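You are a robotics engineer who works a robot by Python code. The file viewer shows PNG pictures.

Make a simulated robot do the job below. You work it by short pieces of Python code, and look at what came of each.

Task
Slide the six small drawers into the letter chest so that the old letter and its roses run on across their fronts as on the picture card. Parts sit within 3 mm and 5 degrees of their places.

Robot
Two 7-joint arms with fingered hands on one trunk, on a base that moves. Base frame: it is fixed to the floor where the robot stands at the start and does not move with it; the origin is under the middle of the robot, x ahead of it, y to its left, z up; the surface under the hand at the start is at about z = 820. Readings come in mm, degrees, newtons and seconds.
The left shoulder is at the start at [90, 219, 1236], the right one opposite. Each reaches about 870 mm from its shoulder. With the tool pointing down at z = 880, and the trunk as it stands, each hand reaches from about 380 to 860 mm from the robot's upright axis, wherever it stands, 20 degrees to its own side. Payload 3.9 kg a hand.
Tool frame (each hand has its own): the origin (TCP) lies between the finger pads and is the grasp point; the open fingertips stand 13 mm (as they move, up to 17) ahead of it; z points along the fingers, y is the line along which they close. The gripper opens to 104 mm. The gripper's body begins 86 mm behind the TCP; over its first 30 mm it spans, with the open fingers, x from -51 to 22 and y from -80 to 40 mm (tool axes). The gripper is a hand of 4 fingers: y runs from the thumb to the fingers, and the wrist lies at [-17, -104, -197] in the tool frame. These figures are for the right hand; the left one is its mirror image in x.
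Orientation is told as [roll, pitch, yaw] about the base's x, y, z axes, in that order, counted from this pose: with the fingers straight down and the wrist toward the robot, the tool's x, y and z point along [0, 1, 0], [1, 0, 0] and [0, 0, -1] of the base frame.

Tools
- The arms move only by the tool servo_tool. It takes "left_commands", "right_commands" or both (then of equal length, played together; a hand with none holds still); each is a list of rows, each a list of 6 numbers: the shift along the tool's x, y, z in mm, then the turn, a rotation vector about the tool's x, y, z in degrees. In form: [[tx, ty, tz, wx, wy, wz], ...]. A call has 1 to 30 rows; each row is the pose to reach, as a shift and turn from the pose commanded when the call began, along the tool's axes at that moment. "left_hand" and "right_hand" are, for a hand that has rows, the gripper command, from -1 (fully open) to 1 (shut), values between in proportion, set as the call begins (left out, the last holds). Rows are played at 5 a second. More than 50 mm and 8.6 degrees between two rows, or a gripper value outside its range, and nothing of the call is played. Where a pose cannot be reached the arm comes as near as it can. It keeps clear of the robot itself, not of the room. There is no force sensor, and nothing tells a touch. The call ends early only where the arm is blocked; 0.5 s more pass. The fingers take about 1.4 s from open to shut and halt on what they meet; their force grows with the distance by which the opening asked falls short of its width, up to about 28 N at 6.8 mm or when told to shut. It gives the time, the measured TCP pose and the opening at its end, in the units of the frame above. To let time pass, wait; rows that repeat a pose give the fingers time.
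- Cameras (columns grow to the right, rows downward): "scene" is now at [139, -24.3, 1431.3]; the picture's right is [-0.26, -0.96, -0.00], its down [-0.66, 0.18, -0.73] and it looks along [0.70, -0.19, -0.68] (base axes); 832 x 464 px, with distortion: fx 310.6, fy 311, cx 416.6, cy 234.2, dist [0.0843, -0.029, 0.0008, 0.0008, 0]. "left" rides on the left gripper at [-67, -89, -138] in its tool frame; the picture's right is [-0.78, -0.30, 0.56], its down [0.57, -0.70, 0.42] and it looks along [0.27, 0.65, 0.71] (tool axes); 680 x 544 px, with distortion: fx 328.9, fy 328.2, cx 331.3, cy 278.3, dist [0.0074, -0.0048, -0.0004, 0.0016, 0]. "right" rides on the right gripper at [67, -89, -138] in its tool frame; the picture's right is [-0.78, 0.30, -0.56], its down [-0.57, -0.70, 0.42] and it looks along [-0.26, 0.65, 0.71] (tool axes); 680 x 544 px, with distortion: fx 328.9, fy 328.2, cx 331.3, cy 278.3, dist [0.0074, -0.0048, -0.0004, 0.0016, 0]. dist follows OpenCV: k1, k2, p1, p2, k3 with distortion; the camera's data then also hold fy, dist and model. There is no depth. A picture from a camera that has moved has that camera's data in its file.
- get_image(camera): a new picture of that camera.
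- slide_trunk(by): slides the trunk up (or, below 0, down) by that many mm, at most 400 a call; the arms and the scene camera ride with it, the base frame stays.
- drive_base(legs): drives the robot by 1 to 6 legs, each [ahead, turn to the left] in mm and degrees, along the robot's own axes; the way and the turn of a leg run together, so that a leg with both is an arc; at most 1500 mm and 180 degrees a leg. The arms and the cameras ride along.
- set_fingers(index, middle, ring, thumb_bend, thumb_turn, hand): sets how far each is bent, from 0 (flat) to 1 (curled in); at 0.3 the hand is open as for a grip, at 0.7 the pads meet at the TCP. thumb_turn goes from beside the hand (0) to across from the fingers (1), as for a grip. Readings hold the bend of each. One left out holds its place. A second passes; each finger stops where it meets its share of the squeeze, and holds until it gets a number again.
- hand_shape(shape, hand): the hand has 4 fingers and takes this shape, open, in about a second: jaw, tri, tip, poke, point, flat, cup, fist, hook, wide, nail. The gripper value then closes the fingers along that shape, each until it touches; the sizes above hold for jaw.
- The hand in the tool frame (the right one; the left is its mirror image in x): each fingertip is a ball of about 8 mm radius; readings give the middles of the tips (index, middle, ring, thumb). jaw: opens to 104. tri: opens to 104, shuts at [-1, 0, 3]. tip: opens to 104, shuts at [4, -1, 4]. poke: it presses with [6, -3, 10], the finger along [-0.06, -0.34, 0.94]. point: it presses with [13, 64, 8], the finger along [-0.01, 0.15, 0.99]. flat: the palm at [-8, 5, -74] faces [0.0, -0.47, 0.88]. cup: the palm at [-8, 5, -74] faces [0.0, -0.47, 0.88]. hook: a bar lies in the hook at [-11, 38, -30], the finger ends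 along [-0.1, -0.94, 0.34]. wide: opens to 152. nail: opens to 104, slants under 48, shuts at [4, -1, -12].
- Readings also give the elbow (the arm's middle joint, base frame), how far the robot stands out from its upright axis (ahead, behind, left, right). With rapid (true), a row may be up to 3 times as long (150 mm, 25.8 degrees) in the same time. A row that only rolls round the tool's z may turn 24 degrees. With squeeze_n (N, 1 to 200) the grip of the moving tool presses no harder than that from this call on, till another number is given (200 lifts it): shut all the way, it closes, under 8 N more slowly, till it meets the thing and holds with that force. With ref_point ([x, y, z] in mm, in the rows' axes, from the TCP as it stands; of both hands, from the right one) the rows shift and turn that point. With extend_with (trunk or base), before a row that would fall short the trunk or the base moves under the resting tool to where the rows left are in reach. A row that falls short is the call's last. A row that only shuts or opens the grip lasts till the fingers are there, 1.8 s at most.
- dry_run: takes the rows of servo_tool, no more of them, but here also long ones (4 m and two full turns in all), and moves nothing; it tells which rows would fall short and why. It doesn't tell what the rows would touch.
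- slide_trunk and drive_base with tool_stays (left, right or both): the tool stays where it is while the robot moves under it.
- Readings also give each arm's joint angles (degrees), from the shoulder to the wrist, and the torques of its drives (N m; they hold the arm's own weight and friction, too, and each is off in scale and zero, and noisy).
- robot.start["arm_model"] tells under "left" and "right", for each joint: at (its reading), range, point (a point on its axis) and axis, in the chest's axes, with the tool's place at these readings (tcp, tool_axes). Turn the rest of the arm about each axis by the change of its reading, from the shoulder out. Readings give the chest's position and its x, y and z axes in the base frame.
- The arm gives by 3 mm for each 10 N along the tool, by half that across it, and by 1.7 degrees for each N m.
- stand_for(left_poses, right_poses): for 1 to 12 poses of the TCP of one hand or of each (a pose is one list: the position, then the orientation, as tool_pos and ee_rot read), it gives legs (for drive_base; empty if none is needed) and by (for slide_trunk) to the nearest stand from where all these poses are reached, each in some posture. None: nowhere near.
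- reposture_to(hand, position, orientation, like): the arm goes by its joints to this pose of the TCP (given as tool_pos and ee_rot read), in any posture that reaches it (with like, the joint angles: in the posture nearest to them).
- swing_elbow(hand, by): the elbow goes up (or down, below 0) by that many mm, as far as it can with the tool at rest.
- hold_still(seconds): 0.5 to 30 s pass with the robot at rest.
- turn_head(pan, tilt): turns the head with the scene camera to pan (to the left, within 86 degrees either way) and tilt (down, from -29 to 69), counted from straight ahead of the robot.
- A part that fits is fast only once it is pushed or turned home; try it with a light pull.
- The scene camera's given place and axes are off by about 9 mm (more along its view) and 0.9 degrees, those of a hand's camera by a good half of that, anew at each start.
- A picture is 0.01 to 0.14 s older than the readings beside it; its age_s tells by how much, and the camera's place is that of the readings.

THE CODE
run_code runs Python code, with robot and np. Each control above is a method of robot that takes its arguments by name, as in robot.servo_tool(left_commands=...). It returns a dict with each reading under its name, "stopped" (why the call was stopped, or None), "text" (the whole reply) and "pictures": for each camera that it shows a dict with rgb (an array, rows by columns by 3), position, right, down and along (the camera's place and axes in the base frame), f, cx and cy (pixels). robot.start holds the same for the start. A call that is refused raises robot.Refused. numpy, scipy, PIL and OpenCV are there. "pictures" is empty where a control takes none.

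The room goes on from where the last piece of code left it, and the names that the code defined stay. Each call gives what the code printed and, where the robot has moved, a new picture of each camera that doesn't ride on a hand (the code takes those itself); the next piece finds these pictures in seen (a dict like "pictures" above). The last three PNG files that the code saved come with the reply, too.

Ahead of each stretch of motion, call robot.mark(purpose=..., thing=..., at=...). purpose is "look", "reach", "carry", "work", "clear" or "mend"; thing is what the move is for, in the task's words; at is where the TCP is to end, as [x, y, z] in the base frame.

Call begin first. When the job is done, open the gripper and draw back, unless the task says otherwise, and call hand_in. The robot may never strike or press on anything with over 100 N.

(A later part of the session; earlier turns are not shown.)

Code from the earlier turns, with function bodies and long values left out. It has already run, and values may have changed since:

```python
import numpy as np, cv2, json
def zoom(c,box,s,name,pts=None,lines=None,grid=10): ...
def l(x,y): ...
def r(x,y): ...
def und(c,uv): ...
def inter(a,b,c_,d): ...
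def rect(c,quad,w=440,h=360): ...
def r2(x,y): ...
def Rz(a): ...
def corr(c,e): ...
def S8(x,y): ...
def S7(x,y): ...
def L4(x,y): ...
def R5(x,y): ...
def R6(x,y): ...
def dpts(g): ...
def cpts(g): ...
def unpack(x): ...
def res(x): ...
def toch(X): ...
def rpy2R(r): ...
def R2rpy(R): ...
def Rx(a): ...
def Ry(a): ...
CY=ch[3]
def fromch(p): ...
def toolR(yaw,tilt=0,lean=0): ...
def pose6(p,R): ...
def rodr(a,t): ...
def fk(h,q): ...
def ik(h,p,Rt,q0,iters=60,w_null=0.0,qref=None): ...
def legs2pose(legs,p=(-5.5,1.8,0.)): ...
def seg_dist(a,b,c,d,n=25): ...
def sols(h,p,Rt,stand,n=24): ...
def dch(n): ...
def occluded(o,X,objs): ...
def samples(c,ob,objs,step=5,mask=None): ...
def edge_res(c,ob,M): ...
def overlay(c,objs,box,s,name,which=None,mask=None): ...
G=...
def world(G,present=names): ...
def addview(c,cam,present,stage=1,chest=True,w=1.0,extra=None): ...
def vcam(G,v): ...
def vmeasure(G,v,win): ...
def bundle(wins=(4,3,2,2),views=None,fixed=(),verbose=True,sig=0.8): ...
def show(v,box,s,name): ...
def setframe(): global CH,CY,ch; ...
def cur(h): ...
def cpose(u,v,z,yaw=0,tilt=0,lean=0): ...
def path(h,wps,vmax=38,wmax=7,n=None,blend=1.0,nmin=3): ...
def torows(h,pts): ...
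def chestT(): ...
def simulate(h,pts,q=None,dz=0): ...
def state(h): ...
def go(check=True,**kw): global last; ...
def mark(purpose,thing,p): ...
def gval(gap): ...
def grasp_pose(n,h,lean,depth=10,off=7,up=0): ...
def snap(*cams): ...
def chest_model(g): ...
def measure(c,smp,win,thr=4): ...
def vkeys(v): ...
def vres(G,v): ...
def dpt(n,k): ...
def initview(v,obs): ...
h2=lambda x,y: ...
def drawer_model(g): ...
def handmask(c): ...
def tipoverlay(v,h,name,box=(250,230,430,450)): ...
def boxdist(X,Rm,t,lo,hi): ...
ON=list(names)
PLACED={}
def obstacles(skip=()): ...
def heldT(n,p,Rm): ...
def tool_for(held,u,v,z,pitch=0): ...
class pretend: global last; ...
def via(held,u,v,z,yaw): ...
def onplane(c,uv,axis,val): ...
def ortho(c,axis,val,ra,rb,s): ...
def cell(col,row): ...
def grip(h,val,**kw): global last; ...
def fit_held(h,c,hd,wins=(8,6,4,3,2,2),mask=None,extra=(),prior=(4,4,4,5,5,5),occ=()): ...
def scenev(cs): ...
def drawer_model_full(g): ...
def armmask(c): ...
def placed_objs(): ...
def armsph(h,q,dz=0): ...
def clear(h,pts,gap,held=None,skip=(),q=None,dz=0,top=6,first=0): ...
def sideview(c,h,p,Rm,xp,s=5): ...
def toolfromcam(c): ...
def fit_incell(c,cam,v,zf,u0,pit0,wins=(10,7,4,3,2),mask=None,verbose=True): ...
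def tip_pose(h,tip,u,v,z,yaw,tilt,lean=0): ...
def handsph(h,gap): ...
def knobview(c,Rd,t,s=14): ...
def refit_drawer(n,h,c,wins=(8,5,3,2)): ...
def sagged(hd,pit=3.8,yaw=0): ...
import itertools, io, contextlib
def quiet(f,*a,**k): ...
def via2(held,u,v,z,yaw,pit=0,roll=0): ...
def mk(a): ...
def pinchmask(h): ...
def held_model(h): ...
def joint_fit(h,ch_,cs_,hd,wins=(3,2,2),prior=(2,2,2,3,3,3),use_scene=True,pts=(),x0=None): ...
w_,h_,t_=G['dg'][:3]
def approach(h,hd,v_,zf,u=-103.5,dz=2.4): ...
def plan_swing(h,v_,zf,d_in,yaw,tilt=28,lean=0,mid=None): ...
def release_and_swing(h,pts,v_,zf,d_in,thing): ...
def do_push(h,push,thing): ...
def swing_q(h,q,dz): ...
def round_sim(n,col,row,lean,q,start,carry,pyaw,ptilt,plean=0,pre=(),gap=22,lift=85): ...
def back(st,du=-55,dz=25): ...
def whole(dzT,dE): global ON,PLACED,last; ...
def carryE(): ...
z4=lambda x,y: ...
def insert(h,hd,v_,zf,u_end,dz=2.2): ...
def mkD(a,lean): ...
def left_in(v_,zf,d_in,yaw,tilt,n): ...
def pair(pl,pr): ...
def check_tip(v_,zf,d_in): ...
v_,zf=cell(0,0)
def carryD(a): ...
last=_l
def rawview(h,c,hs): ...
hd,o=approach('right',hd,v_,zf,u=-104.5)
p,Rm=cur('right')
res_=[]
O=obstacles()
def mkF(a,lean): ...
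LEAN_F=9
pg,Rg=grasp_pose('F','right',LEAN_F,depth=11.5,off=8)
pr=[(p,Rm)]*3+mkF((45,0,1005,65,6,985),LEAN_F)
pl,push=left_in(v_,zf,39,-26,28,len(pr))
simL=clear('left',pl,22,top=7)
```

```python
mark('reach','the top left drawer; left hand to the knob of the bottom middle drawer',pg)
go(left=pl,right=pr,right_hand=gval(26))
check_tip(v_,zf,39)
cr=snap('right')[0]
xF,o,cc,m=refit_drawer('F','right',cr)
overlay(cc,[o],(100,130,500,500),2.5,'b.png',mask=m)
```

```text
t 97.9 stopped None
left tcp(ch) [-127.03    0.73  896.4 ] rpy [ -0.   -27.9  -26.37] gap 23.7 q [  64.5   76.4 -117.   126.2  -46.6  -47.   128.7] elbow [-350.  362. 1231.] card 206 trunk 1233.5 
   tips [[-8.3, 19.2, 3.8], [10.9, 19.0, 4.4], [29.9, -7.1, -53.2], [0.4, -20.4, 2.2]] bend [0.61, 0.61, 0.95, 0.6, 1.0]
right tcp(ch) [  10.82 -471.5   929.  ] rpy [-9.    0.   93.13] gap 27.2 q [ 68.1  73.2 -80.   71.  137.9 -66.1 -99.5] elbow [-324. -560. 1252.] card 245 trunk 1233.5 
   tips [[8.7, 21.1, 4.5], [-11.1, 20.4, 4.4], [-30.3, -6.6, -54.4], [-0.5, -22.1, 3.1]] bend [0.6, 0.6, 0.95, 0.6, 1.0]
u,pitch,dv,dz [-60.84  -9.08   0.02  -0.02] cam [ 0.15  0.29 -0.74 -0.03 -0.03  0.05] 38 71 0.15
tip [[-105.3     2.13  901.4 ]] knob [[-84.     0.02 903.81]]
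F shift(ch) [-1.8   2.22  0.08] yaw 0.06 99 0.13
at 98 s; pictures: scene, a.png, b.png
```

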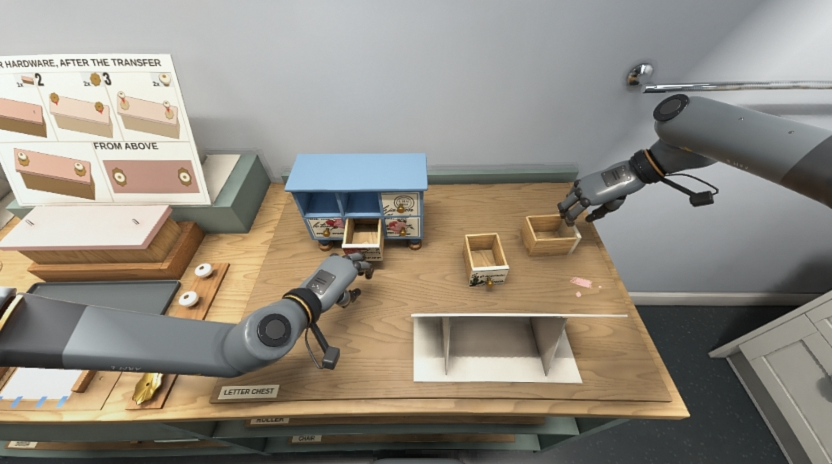

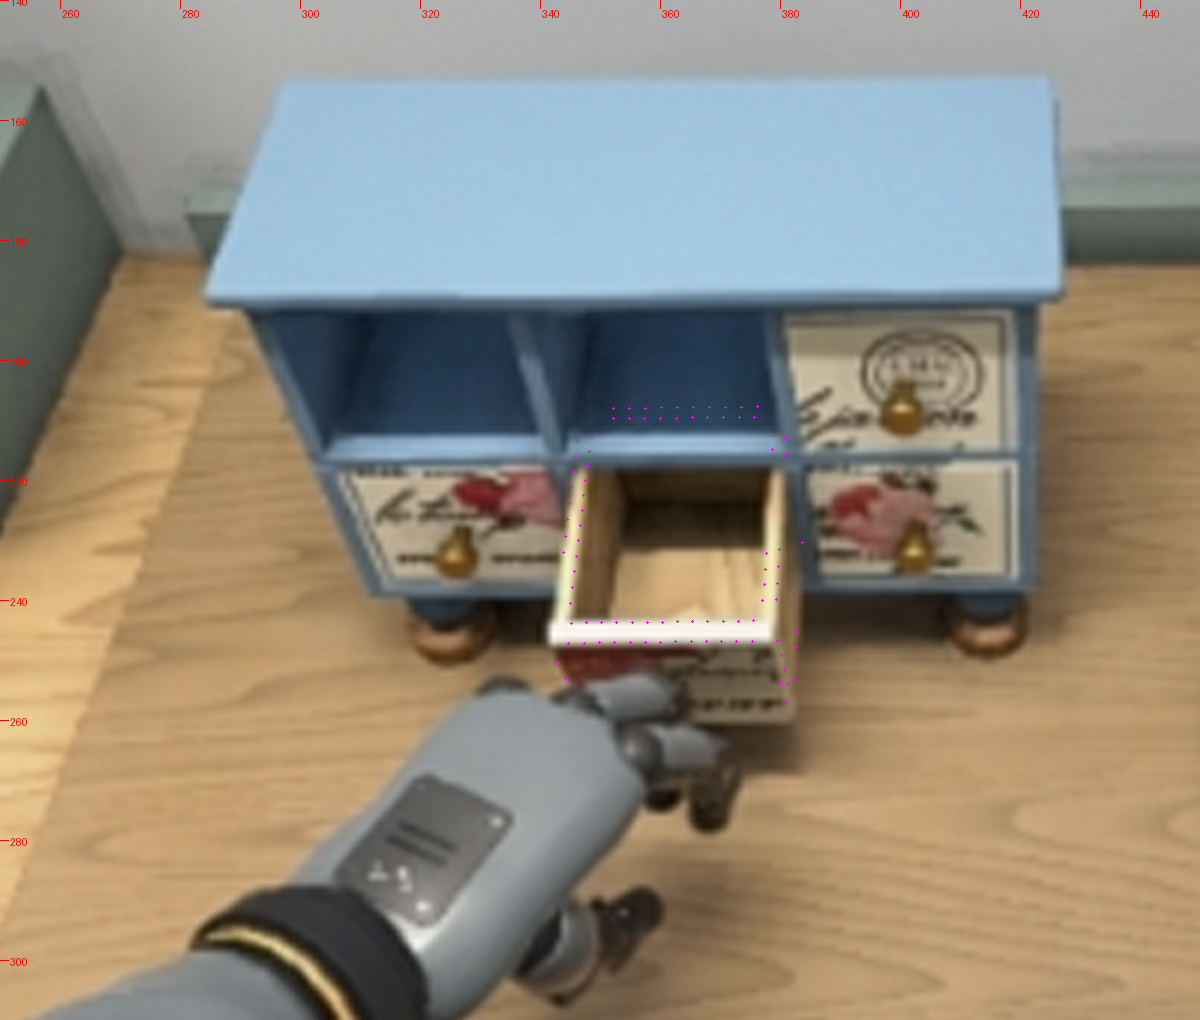

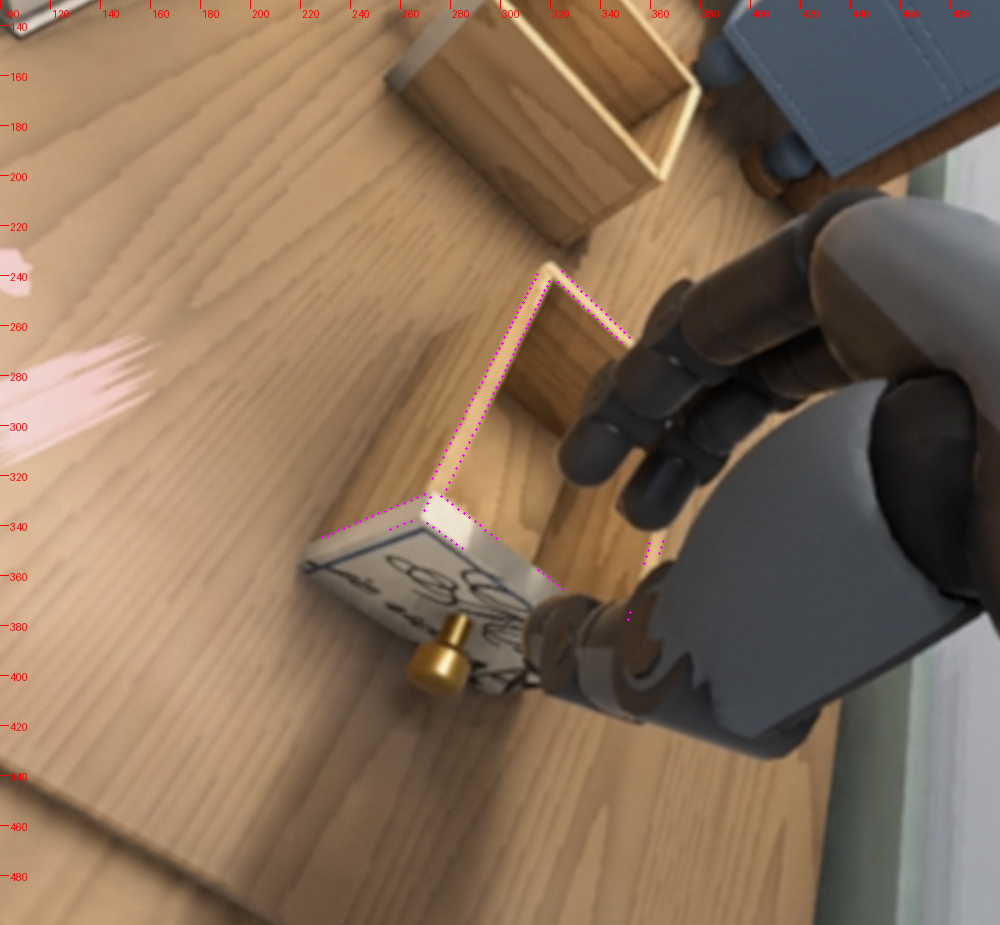

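```python
c,cs=do_push('left',push,'the bottom middle drawer')
print(last['left_fingertips'])
```

```text
t 100.2 stopped None
left tcp(ch) [-49.04  -5.78 909.6 ] rpy [  0.3  -28.4  -26.27] gap 23.3 q [  69.2   71.7 -112.4  115.7  -40.3  -38.9  130.8] elbow [-323.  345. 1237.] card 205 trunk 1235.0 
   tips [[-8.3, 19.2, 3.8], [11.1, 17.3, 3.0], [29.9, -7.1, -53.2], [0.6, -19.7, 2.5]] bend [0.61, 0.64, 0.95, 0.6, 1.0]
tip [[-29.22  -3.17 915.24]]
[[-8.3, 19.2, 3.8], [11.1, 17.3, 3.0], [29.9, -7.1, -53.2], [0.6, -19.7, 2.5]]
at 100 s; pictures: scene, a.png, b.png
```

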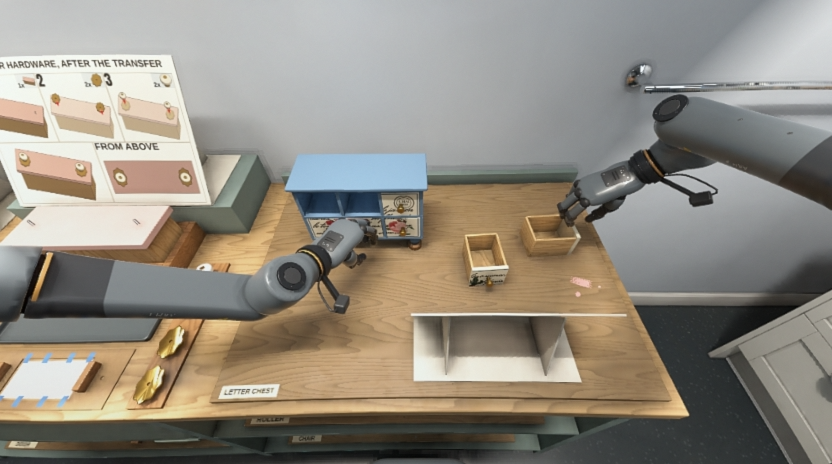

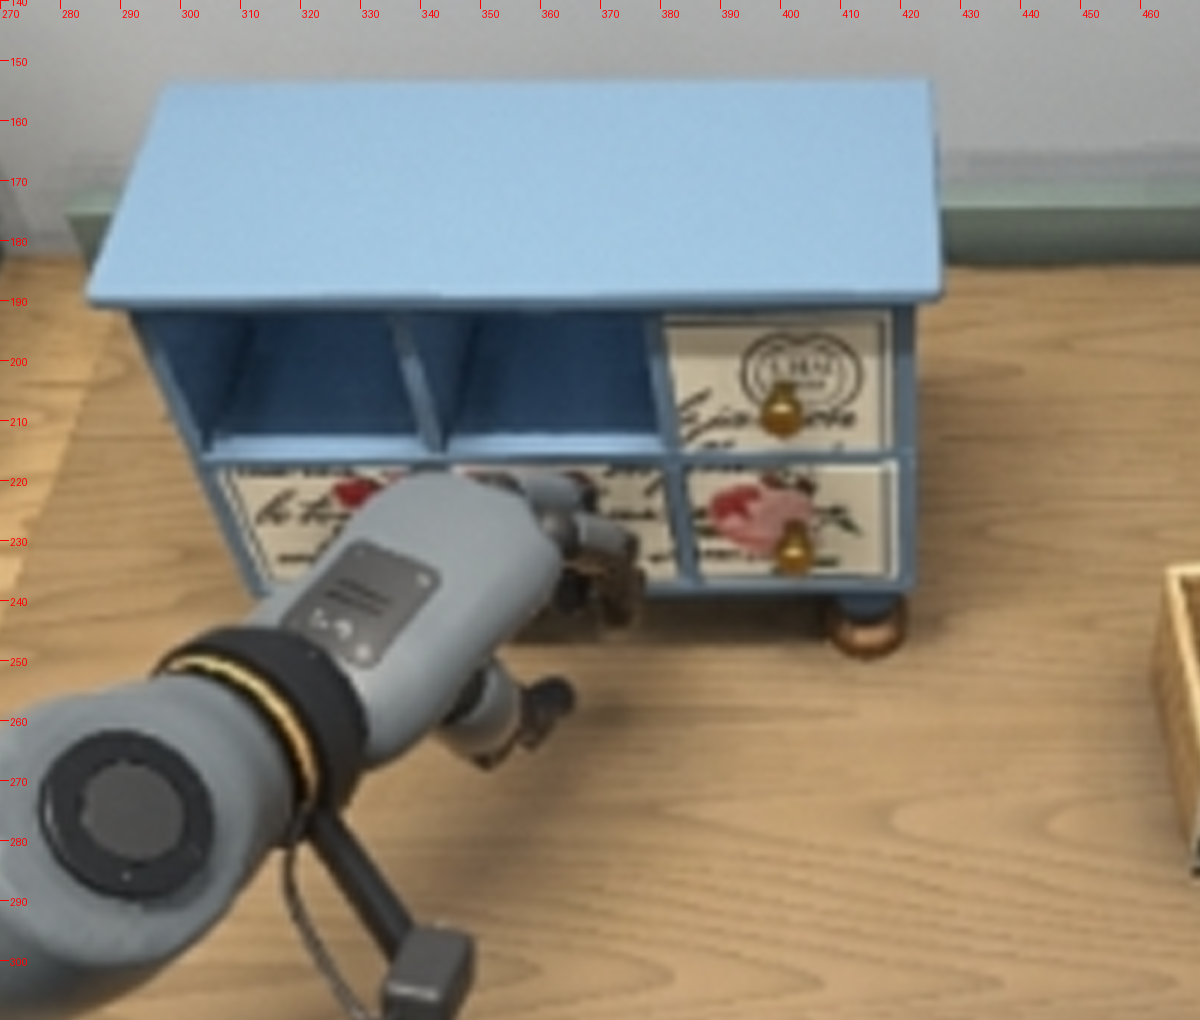

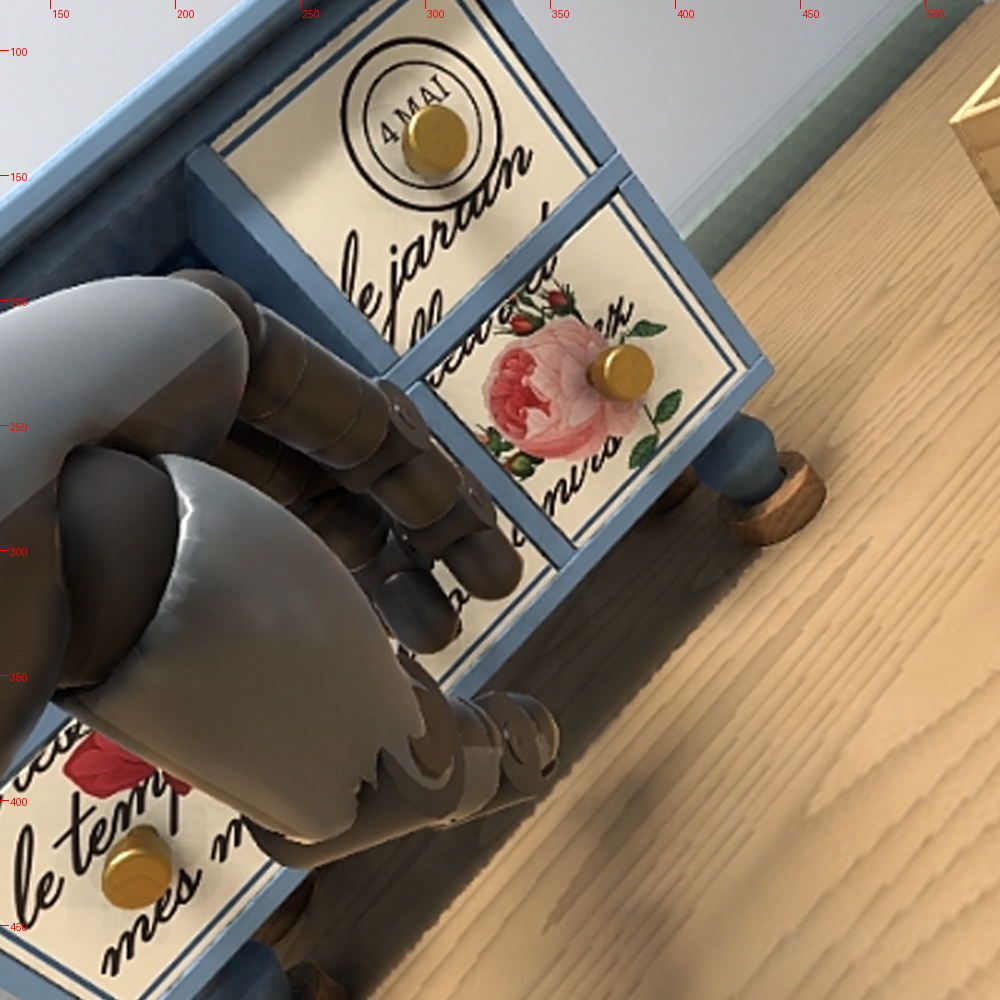

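```python
PLACED['D']=cell(0,0)
G['dF'][:2]=(G['dF'][:2]+xF[:2])/2
PARK=cpose(-120,380,1000,12,28,0)
p,Rm=cur('left'); pl=path('left',[(p+Rz(CY)@[-45,15,8],Rm),PARK]); simL=clear('left',pl,22,first=1)
pg,Rg=grasp_pose('F','right',LEAN_F,depth=11.5,off=8)
p1=path('right',[(pg,Rg)],vmax=14,n=7); sim=clear('right',p1,26,skip=('F',))
v_,zf=cell(1,1); hs=sagged(heldT('F',pg,Rg),6.5,-2)
def carryF(a):
    y1,z1,y2,z2=a
    return path('right',[(pg+[0,0,75],Rg),via(hs,-5,-420,z1,y1),via(hs,-75,-270,z2,y2),via(hs,-146,-165,zf+12,0),via(hs,-146,0,zf+8,0),via(hs,-126,v_-8,zf+4,0),via(hs,-115,v_,zf+3,0)],blend=0.9,vmax=40,wmax=7.2)
_l=last; last=dict(last); last['left_tool_pos']=list(PARK[0]); last['left_ee_rot']=list(R2rpy(PARK[1])); last['left_joint angles']=list(simL[-1][0])
res_=[]; O=obstacles()
for a in itertools.product((50,65,80),(935,960),(5,20,35),(965,)):
    with pretend('right',pg,Rg): p2=carryF(a)
    s_=quiet(simulate,'right',p2,sim[-1][0]); Q=np.array([b[0] for b in s_])
    cc_=min((boxdist(X_[0],*O['card'])-X_[1]).min() for X_ in [armsph('right',q_) for q_ in Q])
    res_.append((round(max(b[1] for b in s_),1),round(cc_),round(np.abs(np.diff(Q,axis=0)).max()),round(np.abs(Q[:,5]).min()),round(np.abs(Q[:,5]).max()),round(Q[:,3].max()),a,np.round(Q[-1]),len(p2),np.round(s_[-1][2][3])))
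res_.sort(key=lambda a:(a[0]>1,a[2]+.5*a[8]))
for a in res_[:8]: print(a)
bestF=res_[0][6]
with pretend('right',pg,Rg): p2=carryF(bestF)
clear('right',p2,8,held=hs,skip=('F',),q=sim[-1][0],first=1,top=10)
last=_l
print(robot.dry_run(right_commands=torows('right',p1[-1:]+p2))['text'])
```

```text
left sim: max err 0.0 min card 205 end q [  67.  126. -114.  119.  -58.  -22.  160.] elbow [-566.  376. 1345.] wrist [-304.  358. 1124.]
   clear: [(27, 'Dknob', 'm0', 1), (40, 'chest', 'm2', 1), (48, 'Eknob', 'm0', 3), (63, 'chesttop', 'r2', 1), (64, 'pink', 'm0', 11), (64, 'table', 't0', 1)]
right sim: max err 0.0 min card 222 end q [  64.   68.  -79.   66.  137.  -64. -103.] elbow [-315. -551. 1228.] wrist [   4. -577. 1083.]
   clear: [(41, 'table', 'i0', 6), (117, 'C', 'm2', 6), (166, 'card', 'i2', 6), (179, 'Cknob', 'i2', 6), (196, 'rail', 'r1', 6), (210, 'wall', 'fore', 6)]
(np.float64(0.0), 75, 28, 24, 111, 143, (80, 960, 20, 965), array([  78.,    3.,  -78.,   93.,   33., -104.,   94.]), 24, array([-229., -247., 1175.]))
(np.float64(0.0), 89, 28, 24, 107, 143, (80, 960, 5, 965), array([  85.,    5.,  -82.,   94.,   41., -101.,   99.]), 26, array([-221., -248., 1208.]))
(np.float64(0.0), 89, 29, 24, 106, 143, (65, 960, 5, 965), array([  86.,    6.,  -83.,   95.,   41., -100.,  100.]), 26, array([-221., -248., 1212.]))
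(np.float64(0.0), 86, 29, 21, 107, 143, (80, 935, 5, 965), array([  86.,    6.,  -82.,   95.,   41., -101.,  100.]), 26, array([-221., -248., 1211.]))
(np.float64(0.0), 89, 31, 24, 110, 144, (65, 960, 20, 965), array([  81.,    4.,  -80.,   94.,   36., -103.,   97.]), 24, array([-225., -248., 1190.]))
(np.float64(0.0), 86, 31, 22, 111, 144, (80, 935, 20, 965), array([  80.,    4.,  -79.,   93.,   35., -104.,   95.]), 24, array([-227., -248., 1183.]))
(np.float64(0.0), 89, 31, 23, 106, 143, (50, 960, 5, 965), array([  87.,    6.,  -83.,   95.,   43., -100.,  101.]), 26, array([-220., -248., 1218.]))
(np.float64(0.0), 85, 31, 21, 106, 143, (65, 935, 5, 965), array([  86.,    6.,  -83.,   95.,   42., -100.,  100.]), 26, array([-220., -248., 1215.]))
right sim: max err 0.0 min card 136 end q [  78.    3.  -78.   93.   33. -104.   94.] elbow [-229. -247. 1175.] wrist [-238.  102. 1200.]
   clear: [(11, 'chesttop', 'DRAWER', 23), (15, 'chest', 'DRAWER', 23), (24, 'Aknob', 'DRAWER', 17), (26, 'table', 'DRAWER', 1), (36, 'Eknob', 'DRAWER', 23), (41, 'Dknob', 'DRAWER', 21), (49, 'Bknob', 'DRAWER', 18), (55, 'C', 'DRAWER', 3), (57, 'chesttop', 'm2', 23), (64, 'chest', 'm2', 23)]
right hand would fall short: row 23, 24, 25 (row 23: the arm would meet the other arm; short by 34.0 mm and 0.0 degrees; the last pose is in reach with the trunk moved by -50.0 mm; with extend_with the robot looks for a place from which the rows are in reach)
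right fingertips at the last pose, as now bent (base frame): [[649.0, 1.0, 1012.0], [642.0, -18.0, 1015.0], [606.0, -15.0, 1072.0], [605.0, 7.0, 1010.0]]
at 100 s; pictures: scene
```

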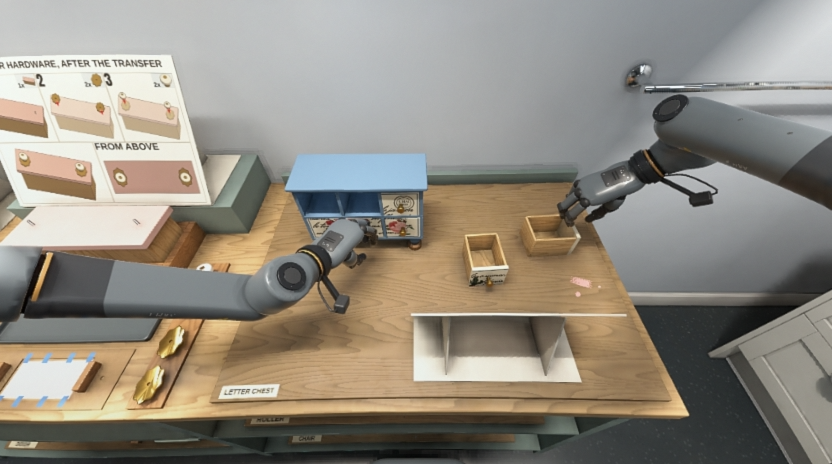

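```python
import inspect
print(len(pl),len(p1))
print(state('left')); print(state('right'))
print(ON,PLACED)
```

```text
<lambda> (x, y)
14 7
left tcp(ch) [-49.04  -5.78 909.6 ] rpy [  0.3  -28.4  -26.27] gap 23.3 q [  69.2   71.7 -112.4  115.7  -40.3  -38.9  130.8] elbow [-323.  345. 1237.] card 205 trunk 1235.0 
   tips [[-8.3, 19.2, 3.8], [11.1, 17.3, 3.0], [29.9, -7.1, -53.2], [0.6, -19.7, 2.5]] bend [0.61, 0.64, 0.95, 0.6, 1.0]
None
right tcp(ch) [  10.06 -472.56  929.3 ] rpy [-9.    0.1  93.03] gap 27.2 q [ 67.6  73.2 -79.3  71.1 137.3 -66.1 -99.2] elbow [-324. -560. 1252.] card 246 trunk 1235.0 
   tips [[8.7, 21.1, 4.5], [-11.1, 20.4, 4.4], [-30.3, -6.6, -54.4], [-0.5, -22.1, 3.1]] bend [0.6, 0.6, 0.95, 0.6, 1.0]
None
['C', 'F'] {'B': (np.float64(-83.83273904688672), np.float64(884.1353231016011)), 'A': (np.float64(-83.83273904688672), np.float64(957.5853231016011)), 'E': (np.float64(83.83273904688672), np.float64(884.1353231016011)), 'D': (np.float64(0.0), np.float64(884.1353231016011))}
at 100 s; pictures: none, as the robot has not moved
```

```python
pr=[cur('right')]*(len(pl)-len(p1))+p1
print(toch(pl[-1][0]),toch(p1[-1][0]),toch(pg))
pair(pl,pr); clear('left',pl,23,first=2); clear('right',p1,27,skip=('F',))
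```

```text
[[-120.  380. 1000.]] [[  12.49 -471.53  885.71]] [[  12.49 -471.53  885.71]]
arm to arm [328. 329. 329. 329. 329. 329. 329. 329. 329. 329. 329. 329. 329. 329.]
left sim: max err 0.0 min card 205 end q [  67.  126. -114.  119.  -58.  -22.  160.] elbow [-566.  376. 1345.] wrist [-304.  358. 1124.]
   clear: [(48, 'Eknob', 'm0', 3), (50, 'Dknob', 'm0', 2), (55, 'chest', 'm2', 2), (64, 'pink', 'm0', 11), (68, 'chesttop', 'm2', 5), (71, 'table', 't0', 2)]
right sim: max err 0.0 min card 222 end q [  64.   68.  -79.   66.  137.  -64. -103.] elbow [-315. -551. 1228.] wrist [   4. -577. 1083.]
   clear: [(41, 'table', 'i0', 6), (117, 'C', 'm2', 6), (166, 'card', 'i2', 6), (178, 'Cknob', 'i2', 6), (196, 'rail', 'r1', 6), (210, 'wall', 'fore', 6)]
at 100 s; pictures: none, as the robot has not moved
```

```python
mark('reach','small drawer with the big M',pg)
go(left=pl,right=pr)
cr,cs=snap('right','scene')
x,o,cc,m=refit_drawer('F','right',cr,wins=(4,3,2))
overlay(cc,[o],(150,100,500,480),2.5,'a.png',mask=m)
p,Rm=cur('right'); print('tips in drawer frame',[np.round(o[0].T@(p+Rm@np.array(t)-o[1]),1) for t in last['right_fingertips']])
```

```text
t 103.5 stopped None
left tcp(ch) [-120.57  385.18  999.8 ] rpy [  0.1  -27.5   11.93] gap 23.7 q [  66.4  126.9 -112.7  118.1  -59.5  -20.4  161.6] elbow [-566.  375. 1344.] card 391 trunk 1232.9 
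   tips [[-8.3, 19.2, 3.8], [10.4, 18.7, 4.6], [29.9, -7.1, -53.2], [0.3, -19.9, 2.0]] bend [0.61, 0.62, 0.95, 0.6, 1.0]
right tcp(ch) [  14.32 -470.01  884.  ] rpy [-9.    0.1  93.03] gap 27.2 q [  64.    68.5  -78.9   66.   136.9  -64.5 -102.6] elbow [-314. -551. 1225.] card 221 trunk 1232.9 
   tips [[8.7, 21.1, 4.5], [-11.1, 20.4, 4.4], [-30.3, -6.6, -54.4], [-0.5, -22.1, 3.1]] bend [0.6, 0.6, 0.95, 0.6, 1.0]
F shift(ch) [ 0.11 -0.25  0.26] yaw 0.05 97 0.16
tips in drawer frame [array([26.7, 14. , 46.3]), array([25.9, -5.6, 49.5]), array([ -1. , -15.2, 110.6]), array([-16.5,   5.3,  49.2])]
at 103 s; pictures: scene, a.png
```

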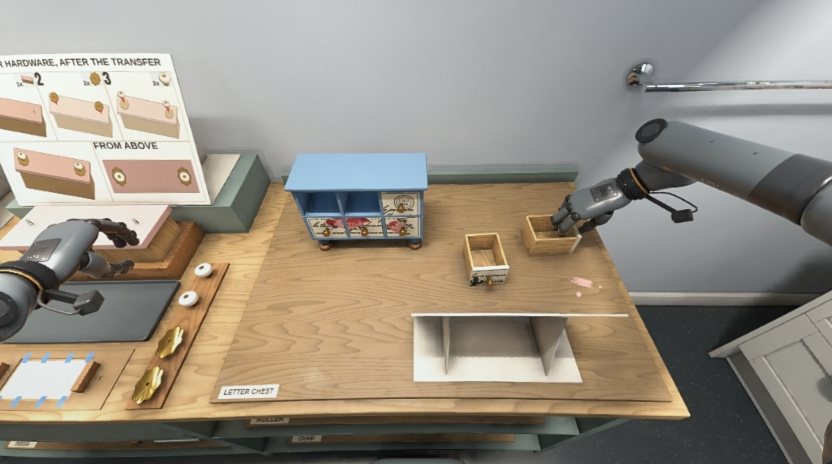

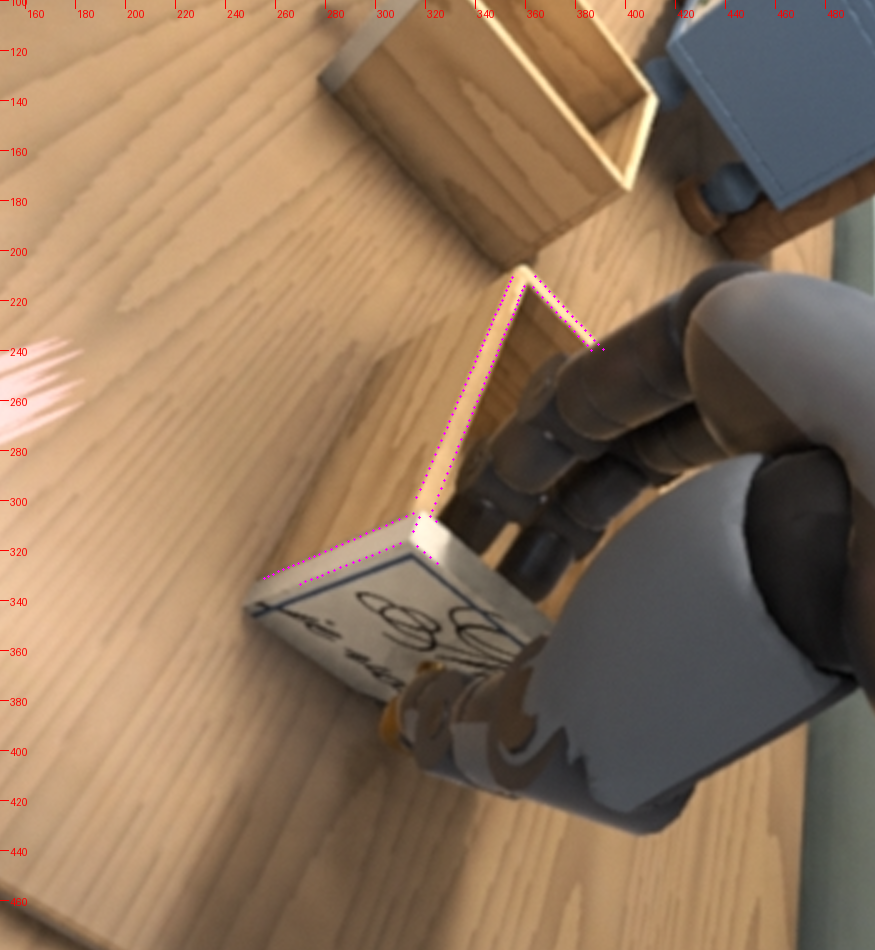

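```python
grip('right',1)
cr,cs=snap('right','scene')
zoom(cr,(180,130,460,450),3,'a.png',grid=50)
```

```text
t 105.0 None
right tcp(ch) [  14.36 -470.1   884.5 ] rpy [-9.    0.1  93.03] gap 3.1 q [  64.1   68.6  -78.9   66.1  136.9  -64.5 -102.6] elbow [-314. -551. 1225.] card 221 trunk 1232.9 
   tips [[6.8, 7.3, 4.1], [-10.8, 8.5, 4.5], [-30.3, -6.6, -54.4], [0.6, -13.0, 3.4]] bend [0.7, 0.7, 0.95, 0.68, 1.0]
at 105 s; pictures: scene, a.png
```

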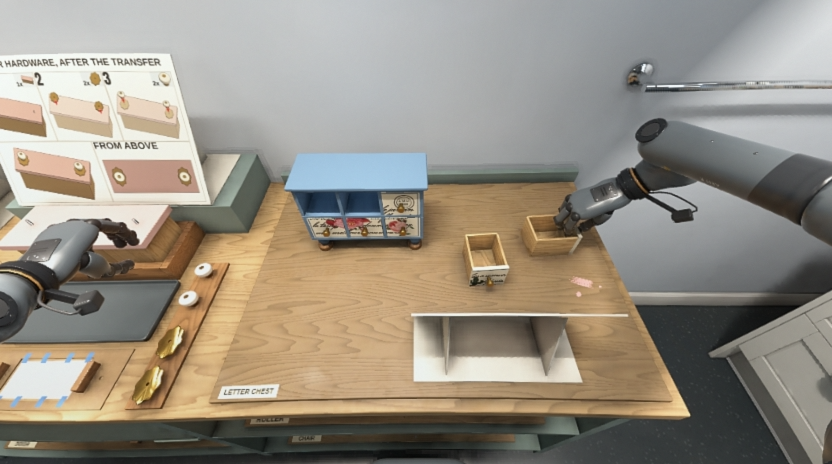

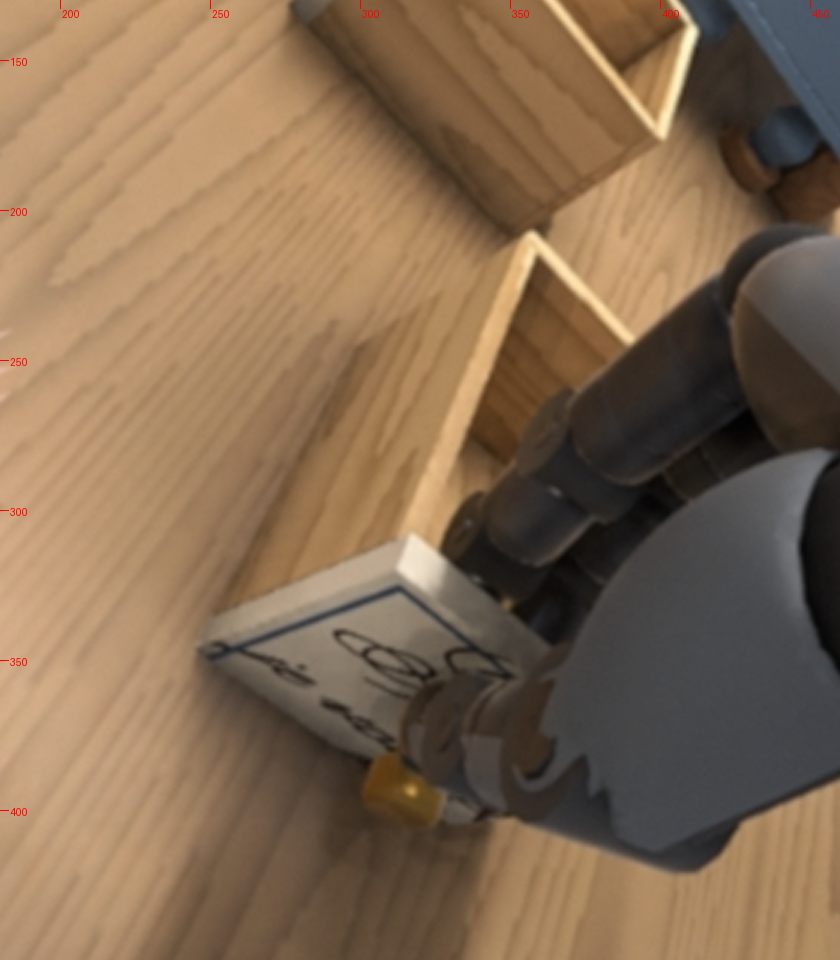

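```python
x,o,cc,m=refit_drawer('F','right',cr,wins=(8,5,3,2))
G['dF']=x[:3].copy()
pg,Rg=cur('right'); hs=sagged(heldT('F',pg,Rg),6.5,-2); ON.remove('F') if 'F' in ON else None
v_,zf=cell(1,1)
for a in [bestF,(80,960,5,965)]:
    p2=carryF(a); print(a,len(p2)); s_=clear('right',p2,4,held=hs,first=2,top=8)
    print(np.round([s[0] for s in s_[::3]]))
    print(robot.dry_run(right_commands=torows('right',p2))['text'][:300])
```

```text
F shift(ch) [ 0.64 -1.88  0.14] yaw 0.75 97 0.17
(80, 960, 20, 965) 24
right sim: max err 0.0 min card 182 end q [  88.    6.  -84.   94.   44. -100.  102.] elbow [-219. -248. 1221.] wrist [-234.  103. 1200.]
   clear: [(11, 'chesttop', 'DRAWER', 23), (15, 'chest', 'DRAWER', 23), (24, 'Aknob', 'DRAWER', 17), (36, 'Eknob', 'DRAWER', 23), (41, 'Dknob', 'DRAWER', 21), (49, 'Bknob', 'DRAWER', 18), (55, 'chesttop', 'm2', 23), (56, 'C', 'DRAWER', 3)]
[[  65.   70.  -79.   67.  137.  -65. -101.]
 [  72.   82.  -78.   85.  139.  -61.  -87.]
 [  78.   94.  -85.  113.  126.  -36.  -52.]
 [  81.   96.  -97.  132.   61.  -25.   25.]
 [  76.   87.  -92.  140.   33.  -51.   70.]
 [  74.   60.  -85.  143.   33.  -93.   96.]
 [  80.   32.  -84.  127.   40. -105.  105.]
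 [  86.   11.  -84.  103.   43. -102.  104.]]
every row is in reach
right fingertips at the last pose, as now bent (base frame): [[634.0, 0.0, 1012.0], [628.0, -17.0, 1015.0], [604.0, -18.0, 1073.0], [613.0, 1.0, 1012.0]]
(80, 960, 5, 965) 26
right sim: max err 0.0 min card 182 end q [ 92.   7. -86.  95.  48. -97. 104.] elbow [-218. -246. 1242.] wrist [-234.  103. 1200.]
   clear: [(11, 'chesttop', 'DRAWER', 25), (15, 'chest', 'DRAWER', 25), (24, 'Aknob', 'DRAWER', 19), (36, 'Eknob', 'DRAWER', 25), (41, 'Dknob', 'DRAWER', 23), (49, 'Bknob', 'DRAWER', 20), (55, 'C', 'DRAWER', 3), (55, 'chesttop', 'm2', 25)]
[[  65.   70.  -79.   67.  137.  -65. -101.]
 [  72.   82.  -78.   85.  139.  -61.  -87.]
 [  77.   94.  -84.  111.  127.  -36.  -53.]
 [  81.   97.  -97.  130.   66.  -24.   19.]
 [  76.   90.  -93.  137.   35.  -46.   66.]
 [  78.   75.  -91.  141.   33.  -75.   90.]
 [  83.   51.  -90.  140.   39.  -97.  105.]
 [  88.   26.  -87.  121.   46. -102.  109.]
 [  92.    8.  -86.   97.   48.  -98.  105.]]
every row is in reach
right fingertips at the last pose, as now bent (base frame): [[634.0, 0.0, 1012.0], [628.0, -17.0, 1015.0], [604.0, -18.0, 1073.0], [613.0, 1.0, 1012.0]]
at 105 s; pictures: scene
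```

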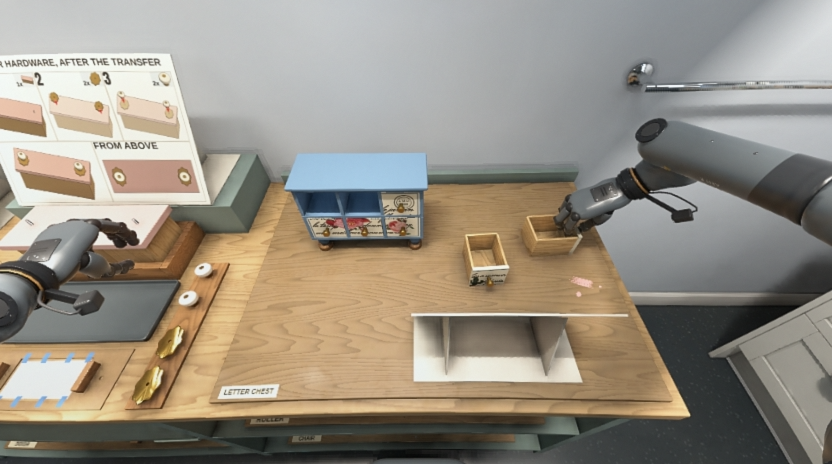

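```python
p2=carryF((80,960,5,965))
mark('carry','small drawer with the big M',tool_for(hs,-63,v_,zf+2)[0])
go(right=p2+[p2[-1]])
print('err',(cur('right')[0]-p2[-1][0])@Rz(CY))
cr,cs=snap('right','scene'); rawview('right',cr,hs)
```

```text
t 110.9 stopped None
right tcp(ch) [-111.89   87.63 1015.5 ] rpy [-9.1  -6.    1.33] gap 1.2 q [ 91.1   7.6 -85.8  96.3  47.5 -97.6 104. ] elbow [-216. -251. 1241.] card 198 trunk 1233.4 
   tips [[6.8, 7.3, 4.1], [-11.0, 7.4, 4.9], [-30.5, -4.2, -63.8], [0.2, -10.6, 1.8]] bend [0.7, 0.7, 1.0, 0.68, 1.0]
err [-3.54 -2.81 -0.26]
at 111 s; pictures: scene, a.png
```

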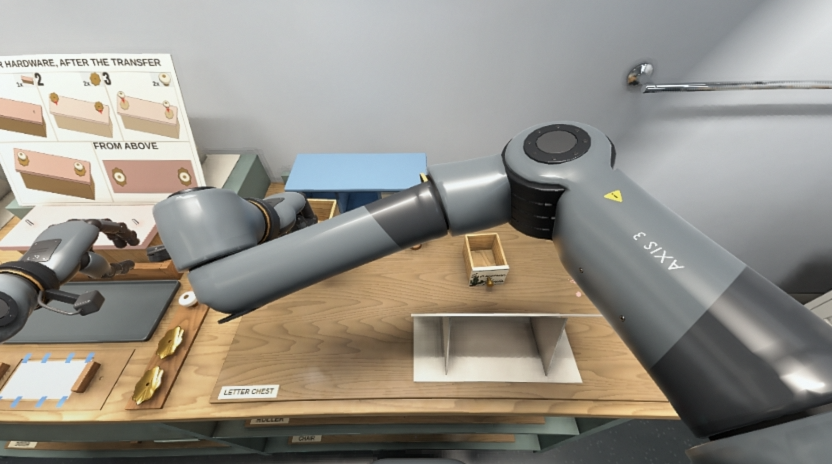

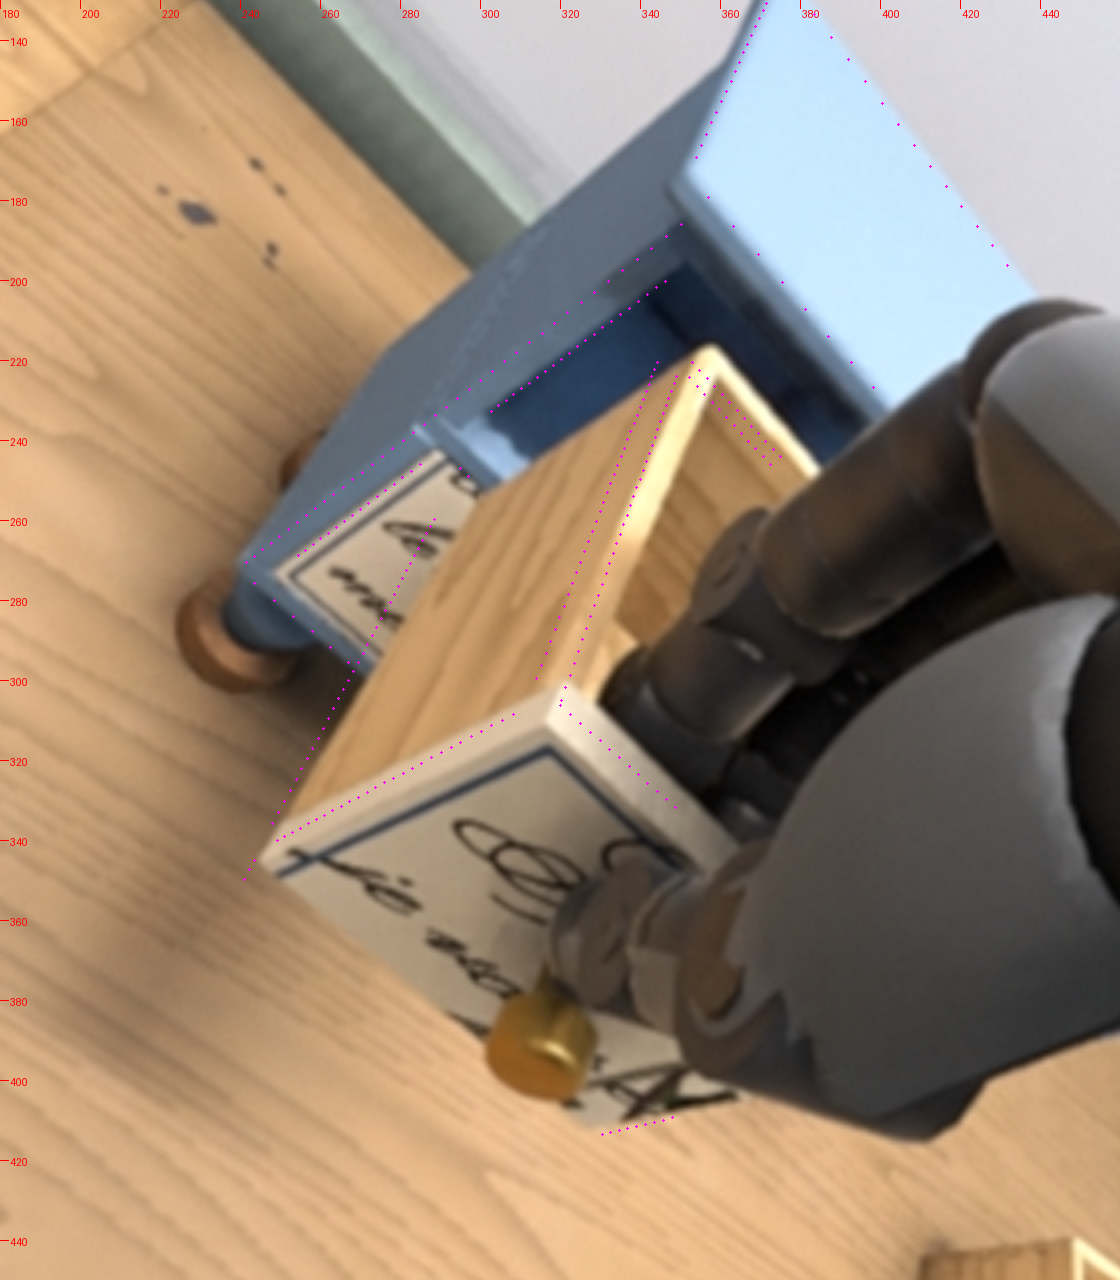

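```python
print(z4(0,0),t_,w_,h_)
hd,o,cams,ms=joint_fit('right',cr,cs,hs,prior=(3,3,3,4,4,4),use_scene=True,pts=[((t_,w_/2,h_),z4(566,683)),((0,w_/2,h_),z4(548,722)),((0,w_/2,0),z4(258,864)),((99,36.5,61.5),z4(708,345))])
hd,o,cams,ms=joint_fit('right',cr,cs,hd,wins=(2,2))
print(v_,zf)
overlay(cams[0],[o,world(G,[])['ch']],(180,130,460,450),4,'a.png',mask=ms[0])
```

```text
(180.0, 130.0) 7.792088512998159 75.37470961885319 65.5684337494743
held change [ 2.88 -1.98  0.86  0.32 -1.26 -2.75] +- [0.55 0.25 0.66 0.14 0.24 0.15] cam [ 1.54 -0.77  1.25 -0.27 -0.16 -0.14] {(0, 'held'): 102, (0, 'ch'): 93, (1, 'held'): 17, (1, 'ch'): 29} med 0.13 [ 0.3  -0.97 -0.    0.1  -0.05 -0.25  0.44  0.12]
  drawer(ch) front-bottom [-114.85   79.5   961.13] rear-bottom [-14.95  75.2  962.62] roll,pitch,yaw [ 0.34 -0.85 -2.46]
held change [-0.02  0.07 -0.4  -0.03 -0.1  -0.04] +- [0.51 0.23 0.54 0.14 0.21 0.14] cam [ 0.85 -0.5   1.41 -0.23 -0.05 -0.12] {(0, 'held'): 102, (0, 'ch'): 93, (1, 'held'): 17, (1, 'ch'): 29} med 0.12 []
  drawer(ch) front-bottom [-114.77   79.54  960.72] rear-bottom [-14.88  75.17 962.38] roll,pitch,yaw [ 0.31 -0.95 -2.5 ]
83.83273904688672 957.5853231016011
at 111 s; pictures: a.png
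```

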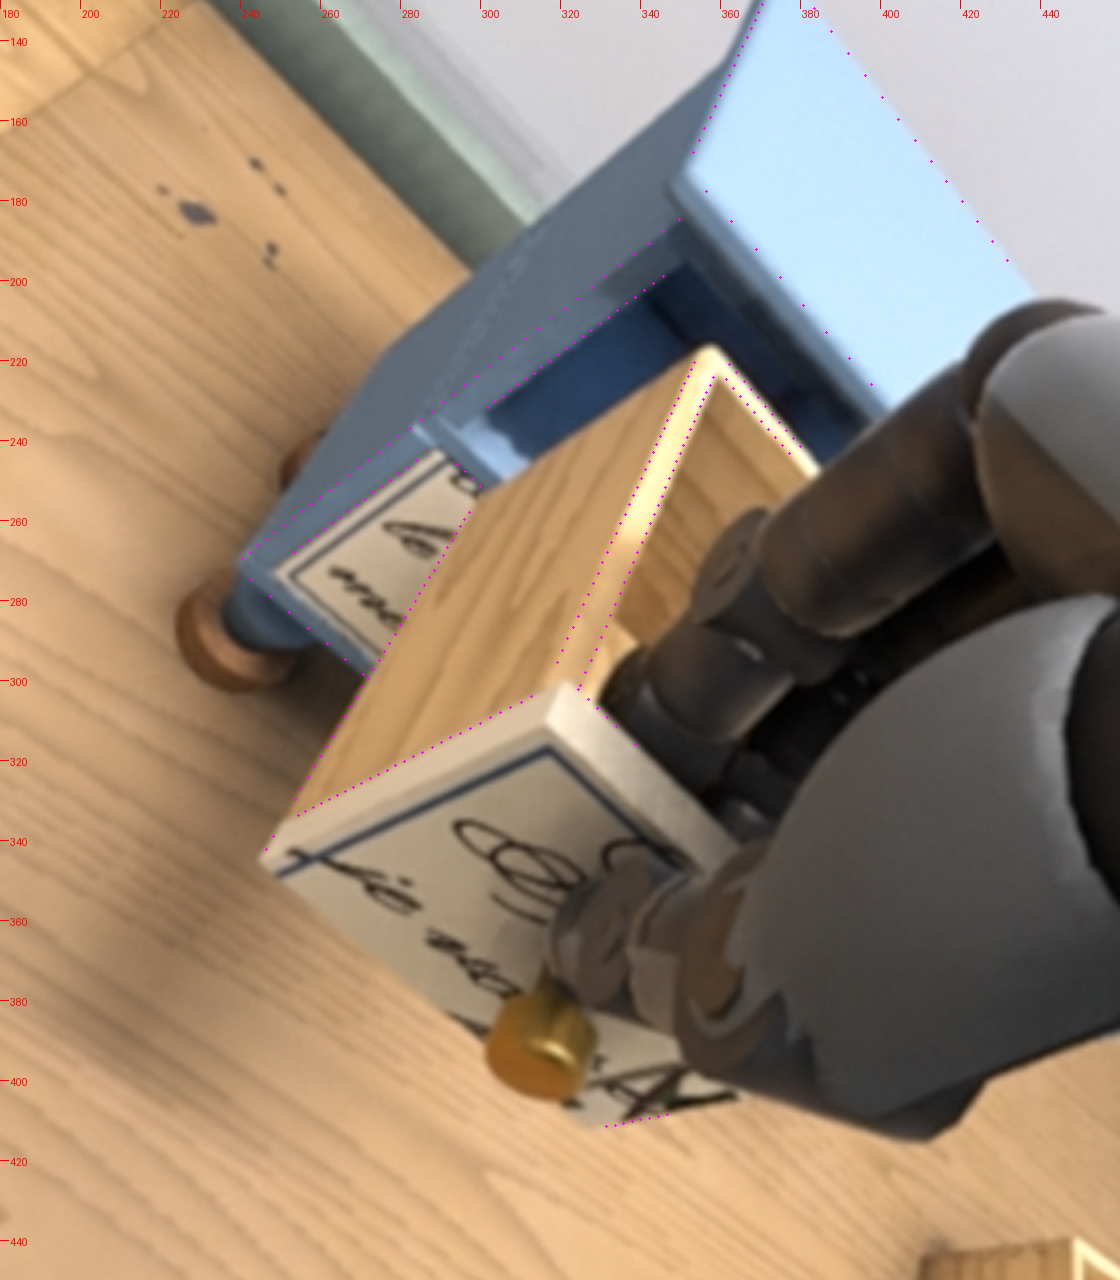

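```python
hd,o=approach('right',hd,v_,zf,u=-104)
```

```text
t 111.9 stopped None
right tcp(ch) [-100.96   92.61 1015.5 ] rpy [-9.1  -5.3   3.63] gap 1.2 q [ 91.3   7.8 -85.6  94.3  47.5 -94.6 100.6] elbow [-217. -249. 1238.] card 201 trunk 1233.4 
   tips [[6.8, 7.3, 4.1], [-11.0, 7.4, 4.9], [-30.5, -4.2, -63.8], [0.2, -10.6, 1.8]] bend [0.7, 0.7, 1.0, 0.68, 1.0]
held change [-0.37 -0.3   0.55 -0.1  -0.06 -0.48] +- [0.49 0.22 0.51 0.14 0.2  0.15] cam [ 0.69 -0.78  2.55 -0.27 -0.   -0.06] {(0, 'held'): 102, (0, 'ch'): 111, (1, 'held'): 15, (1, 'ch'): 23} med 0.1 []
  drawer(ch) front-bottom [-104.49   84.01  961.31] rear-bottom [ -4.5   82.82 961.85] roll,pitch,yaw [ 0.17 -0.31 -0.68]
cell 83.83 957.59
at 112 s; pictures: scene, a.png
```

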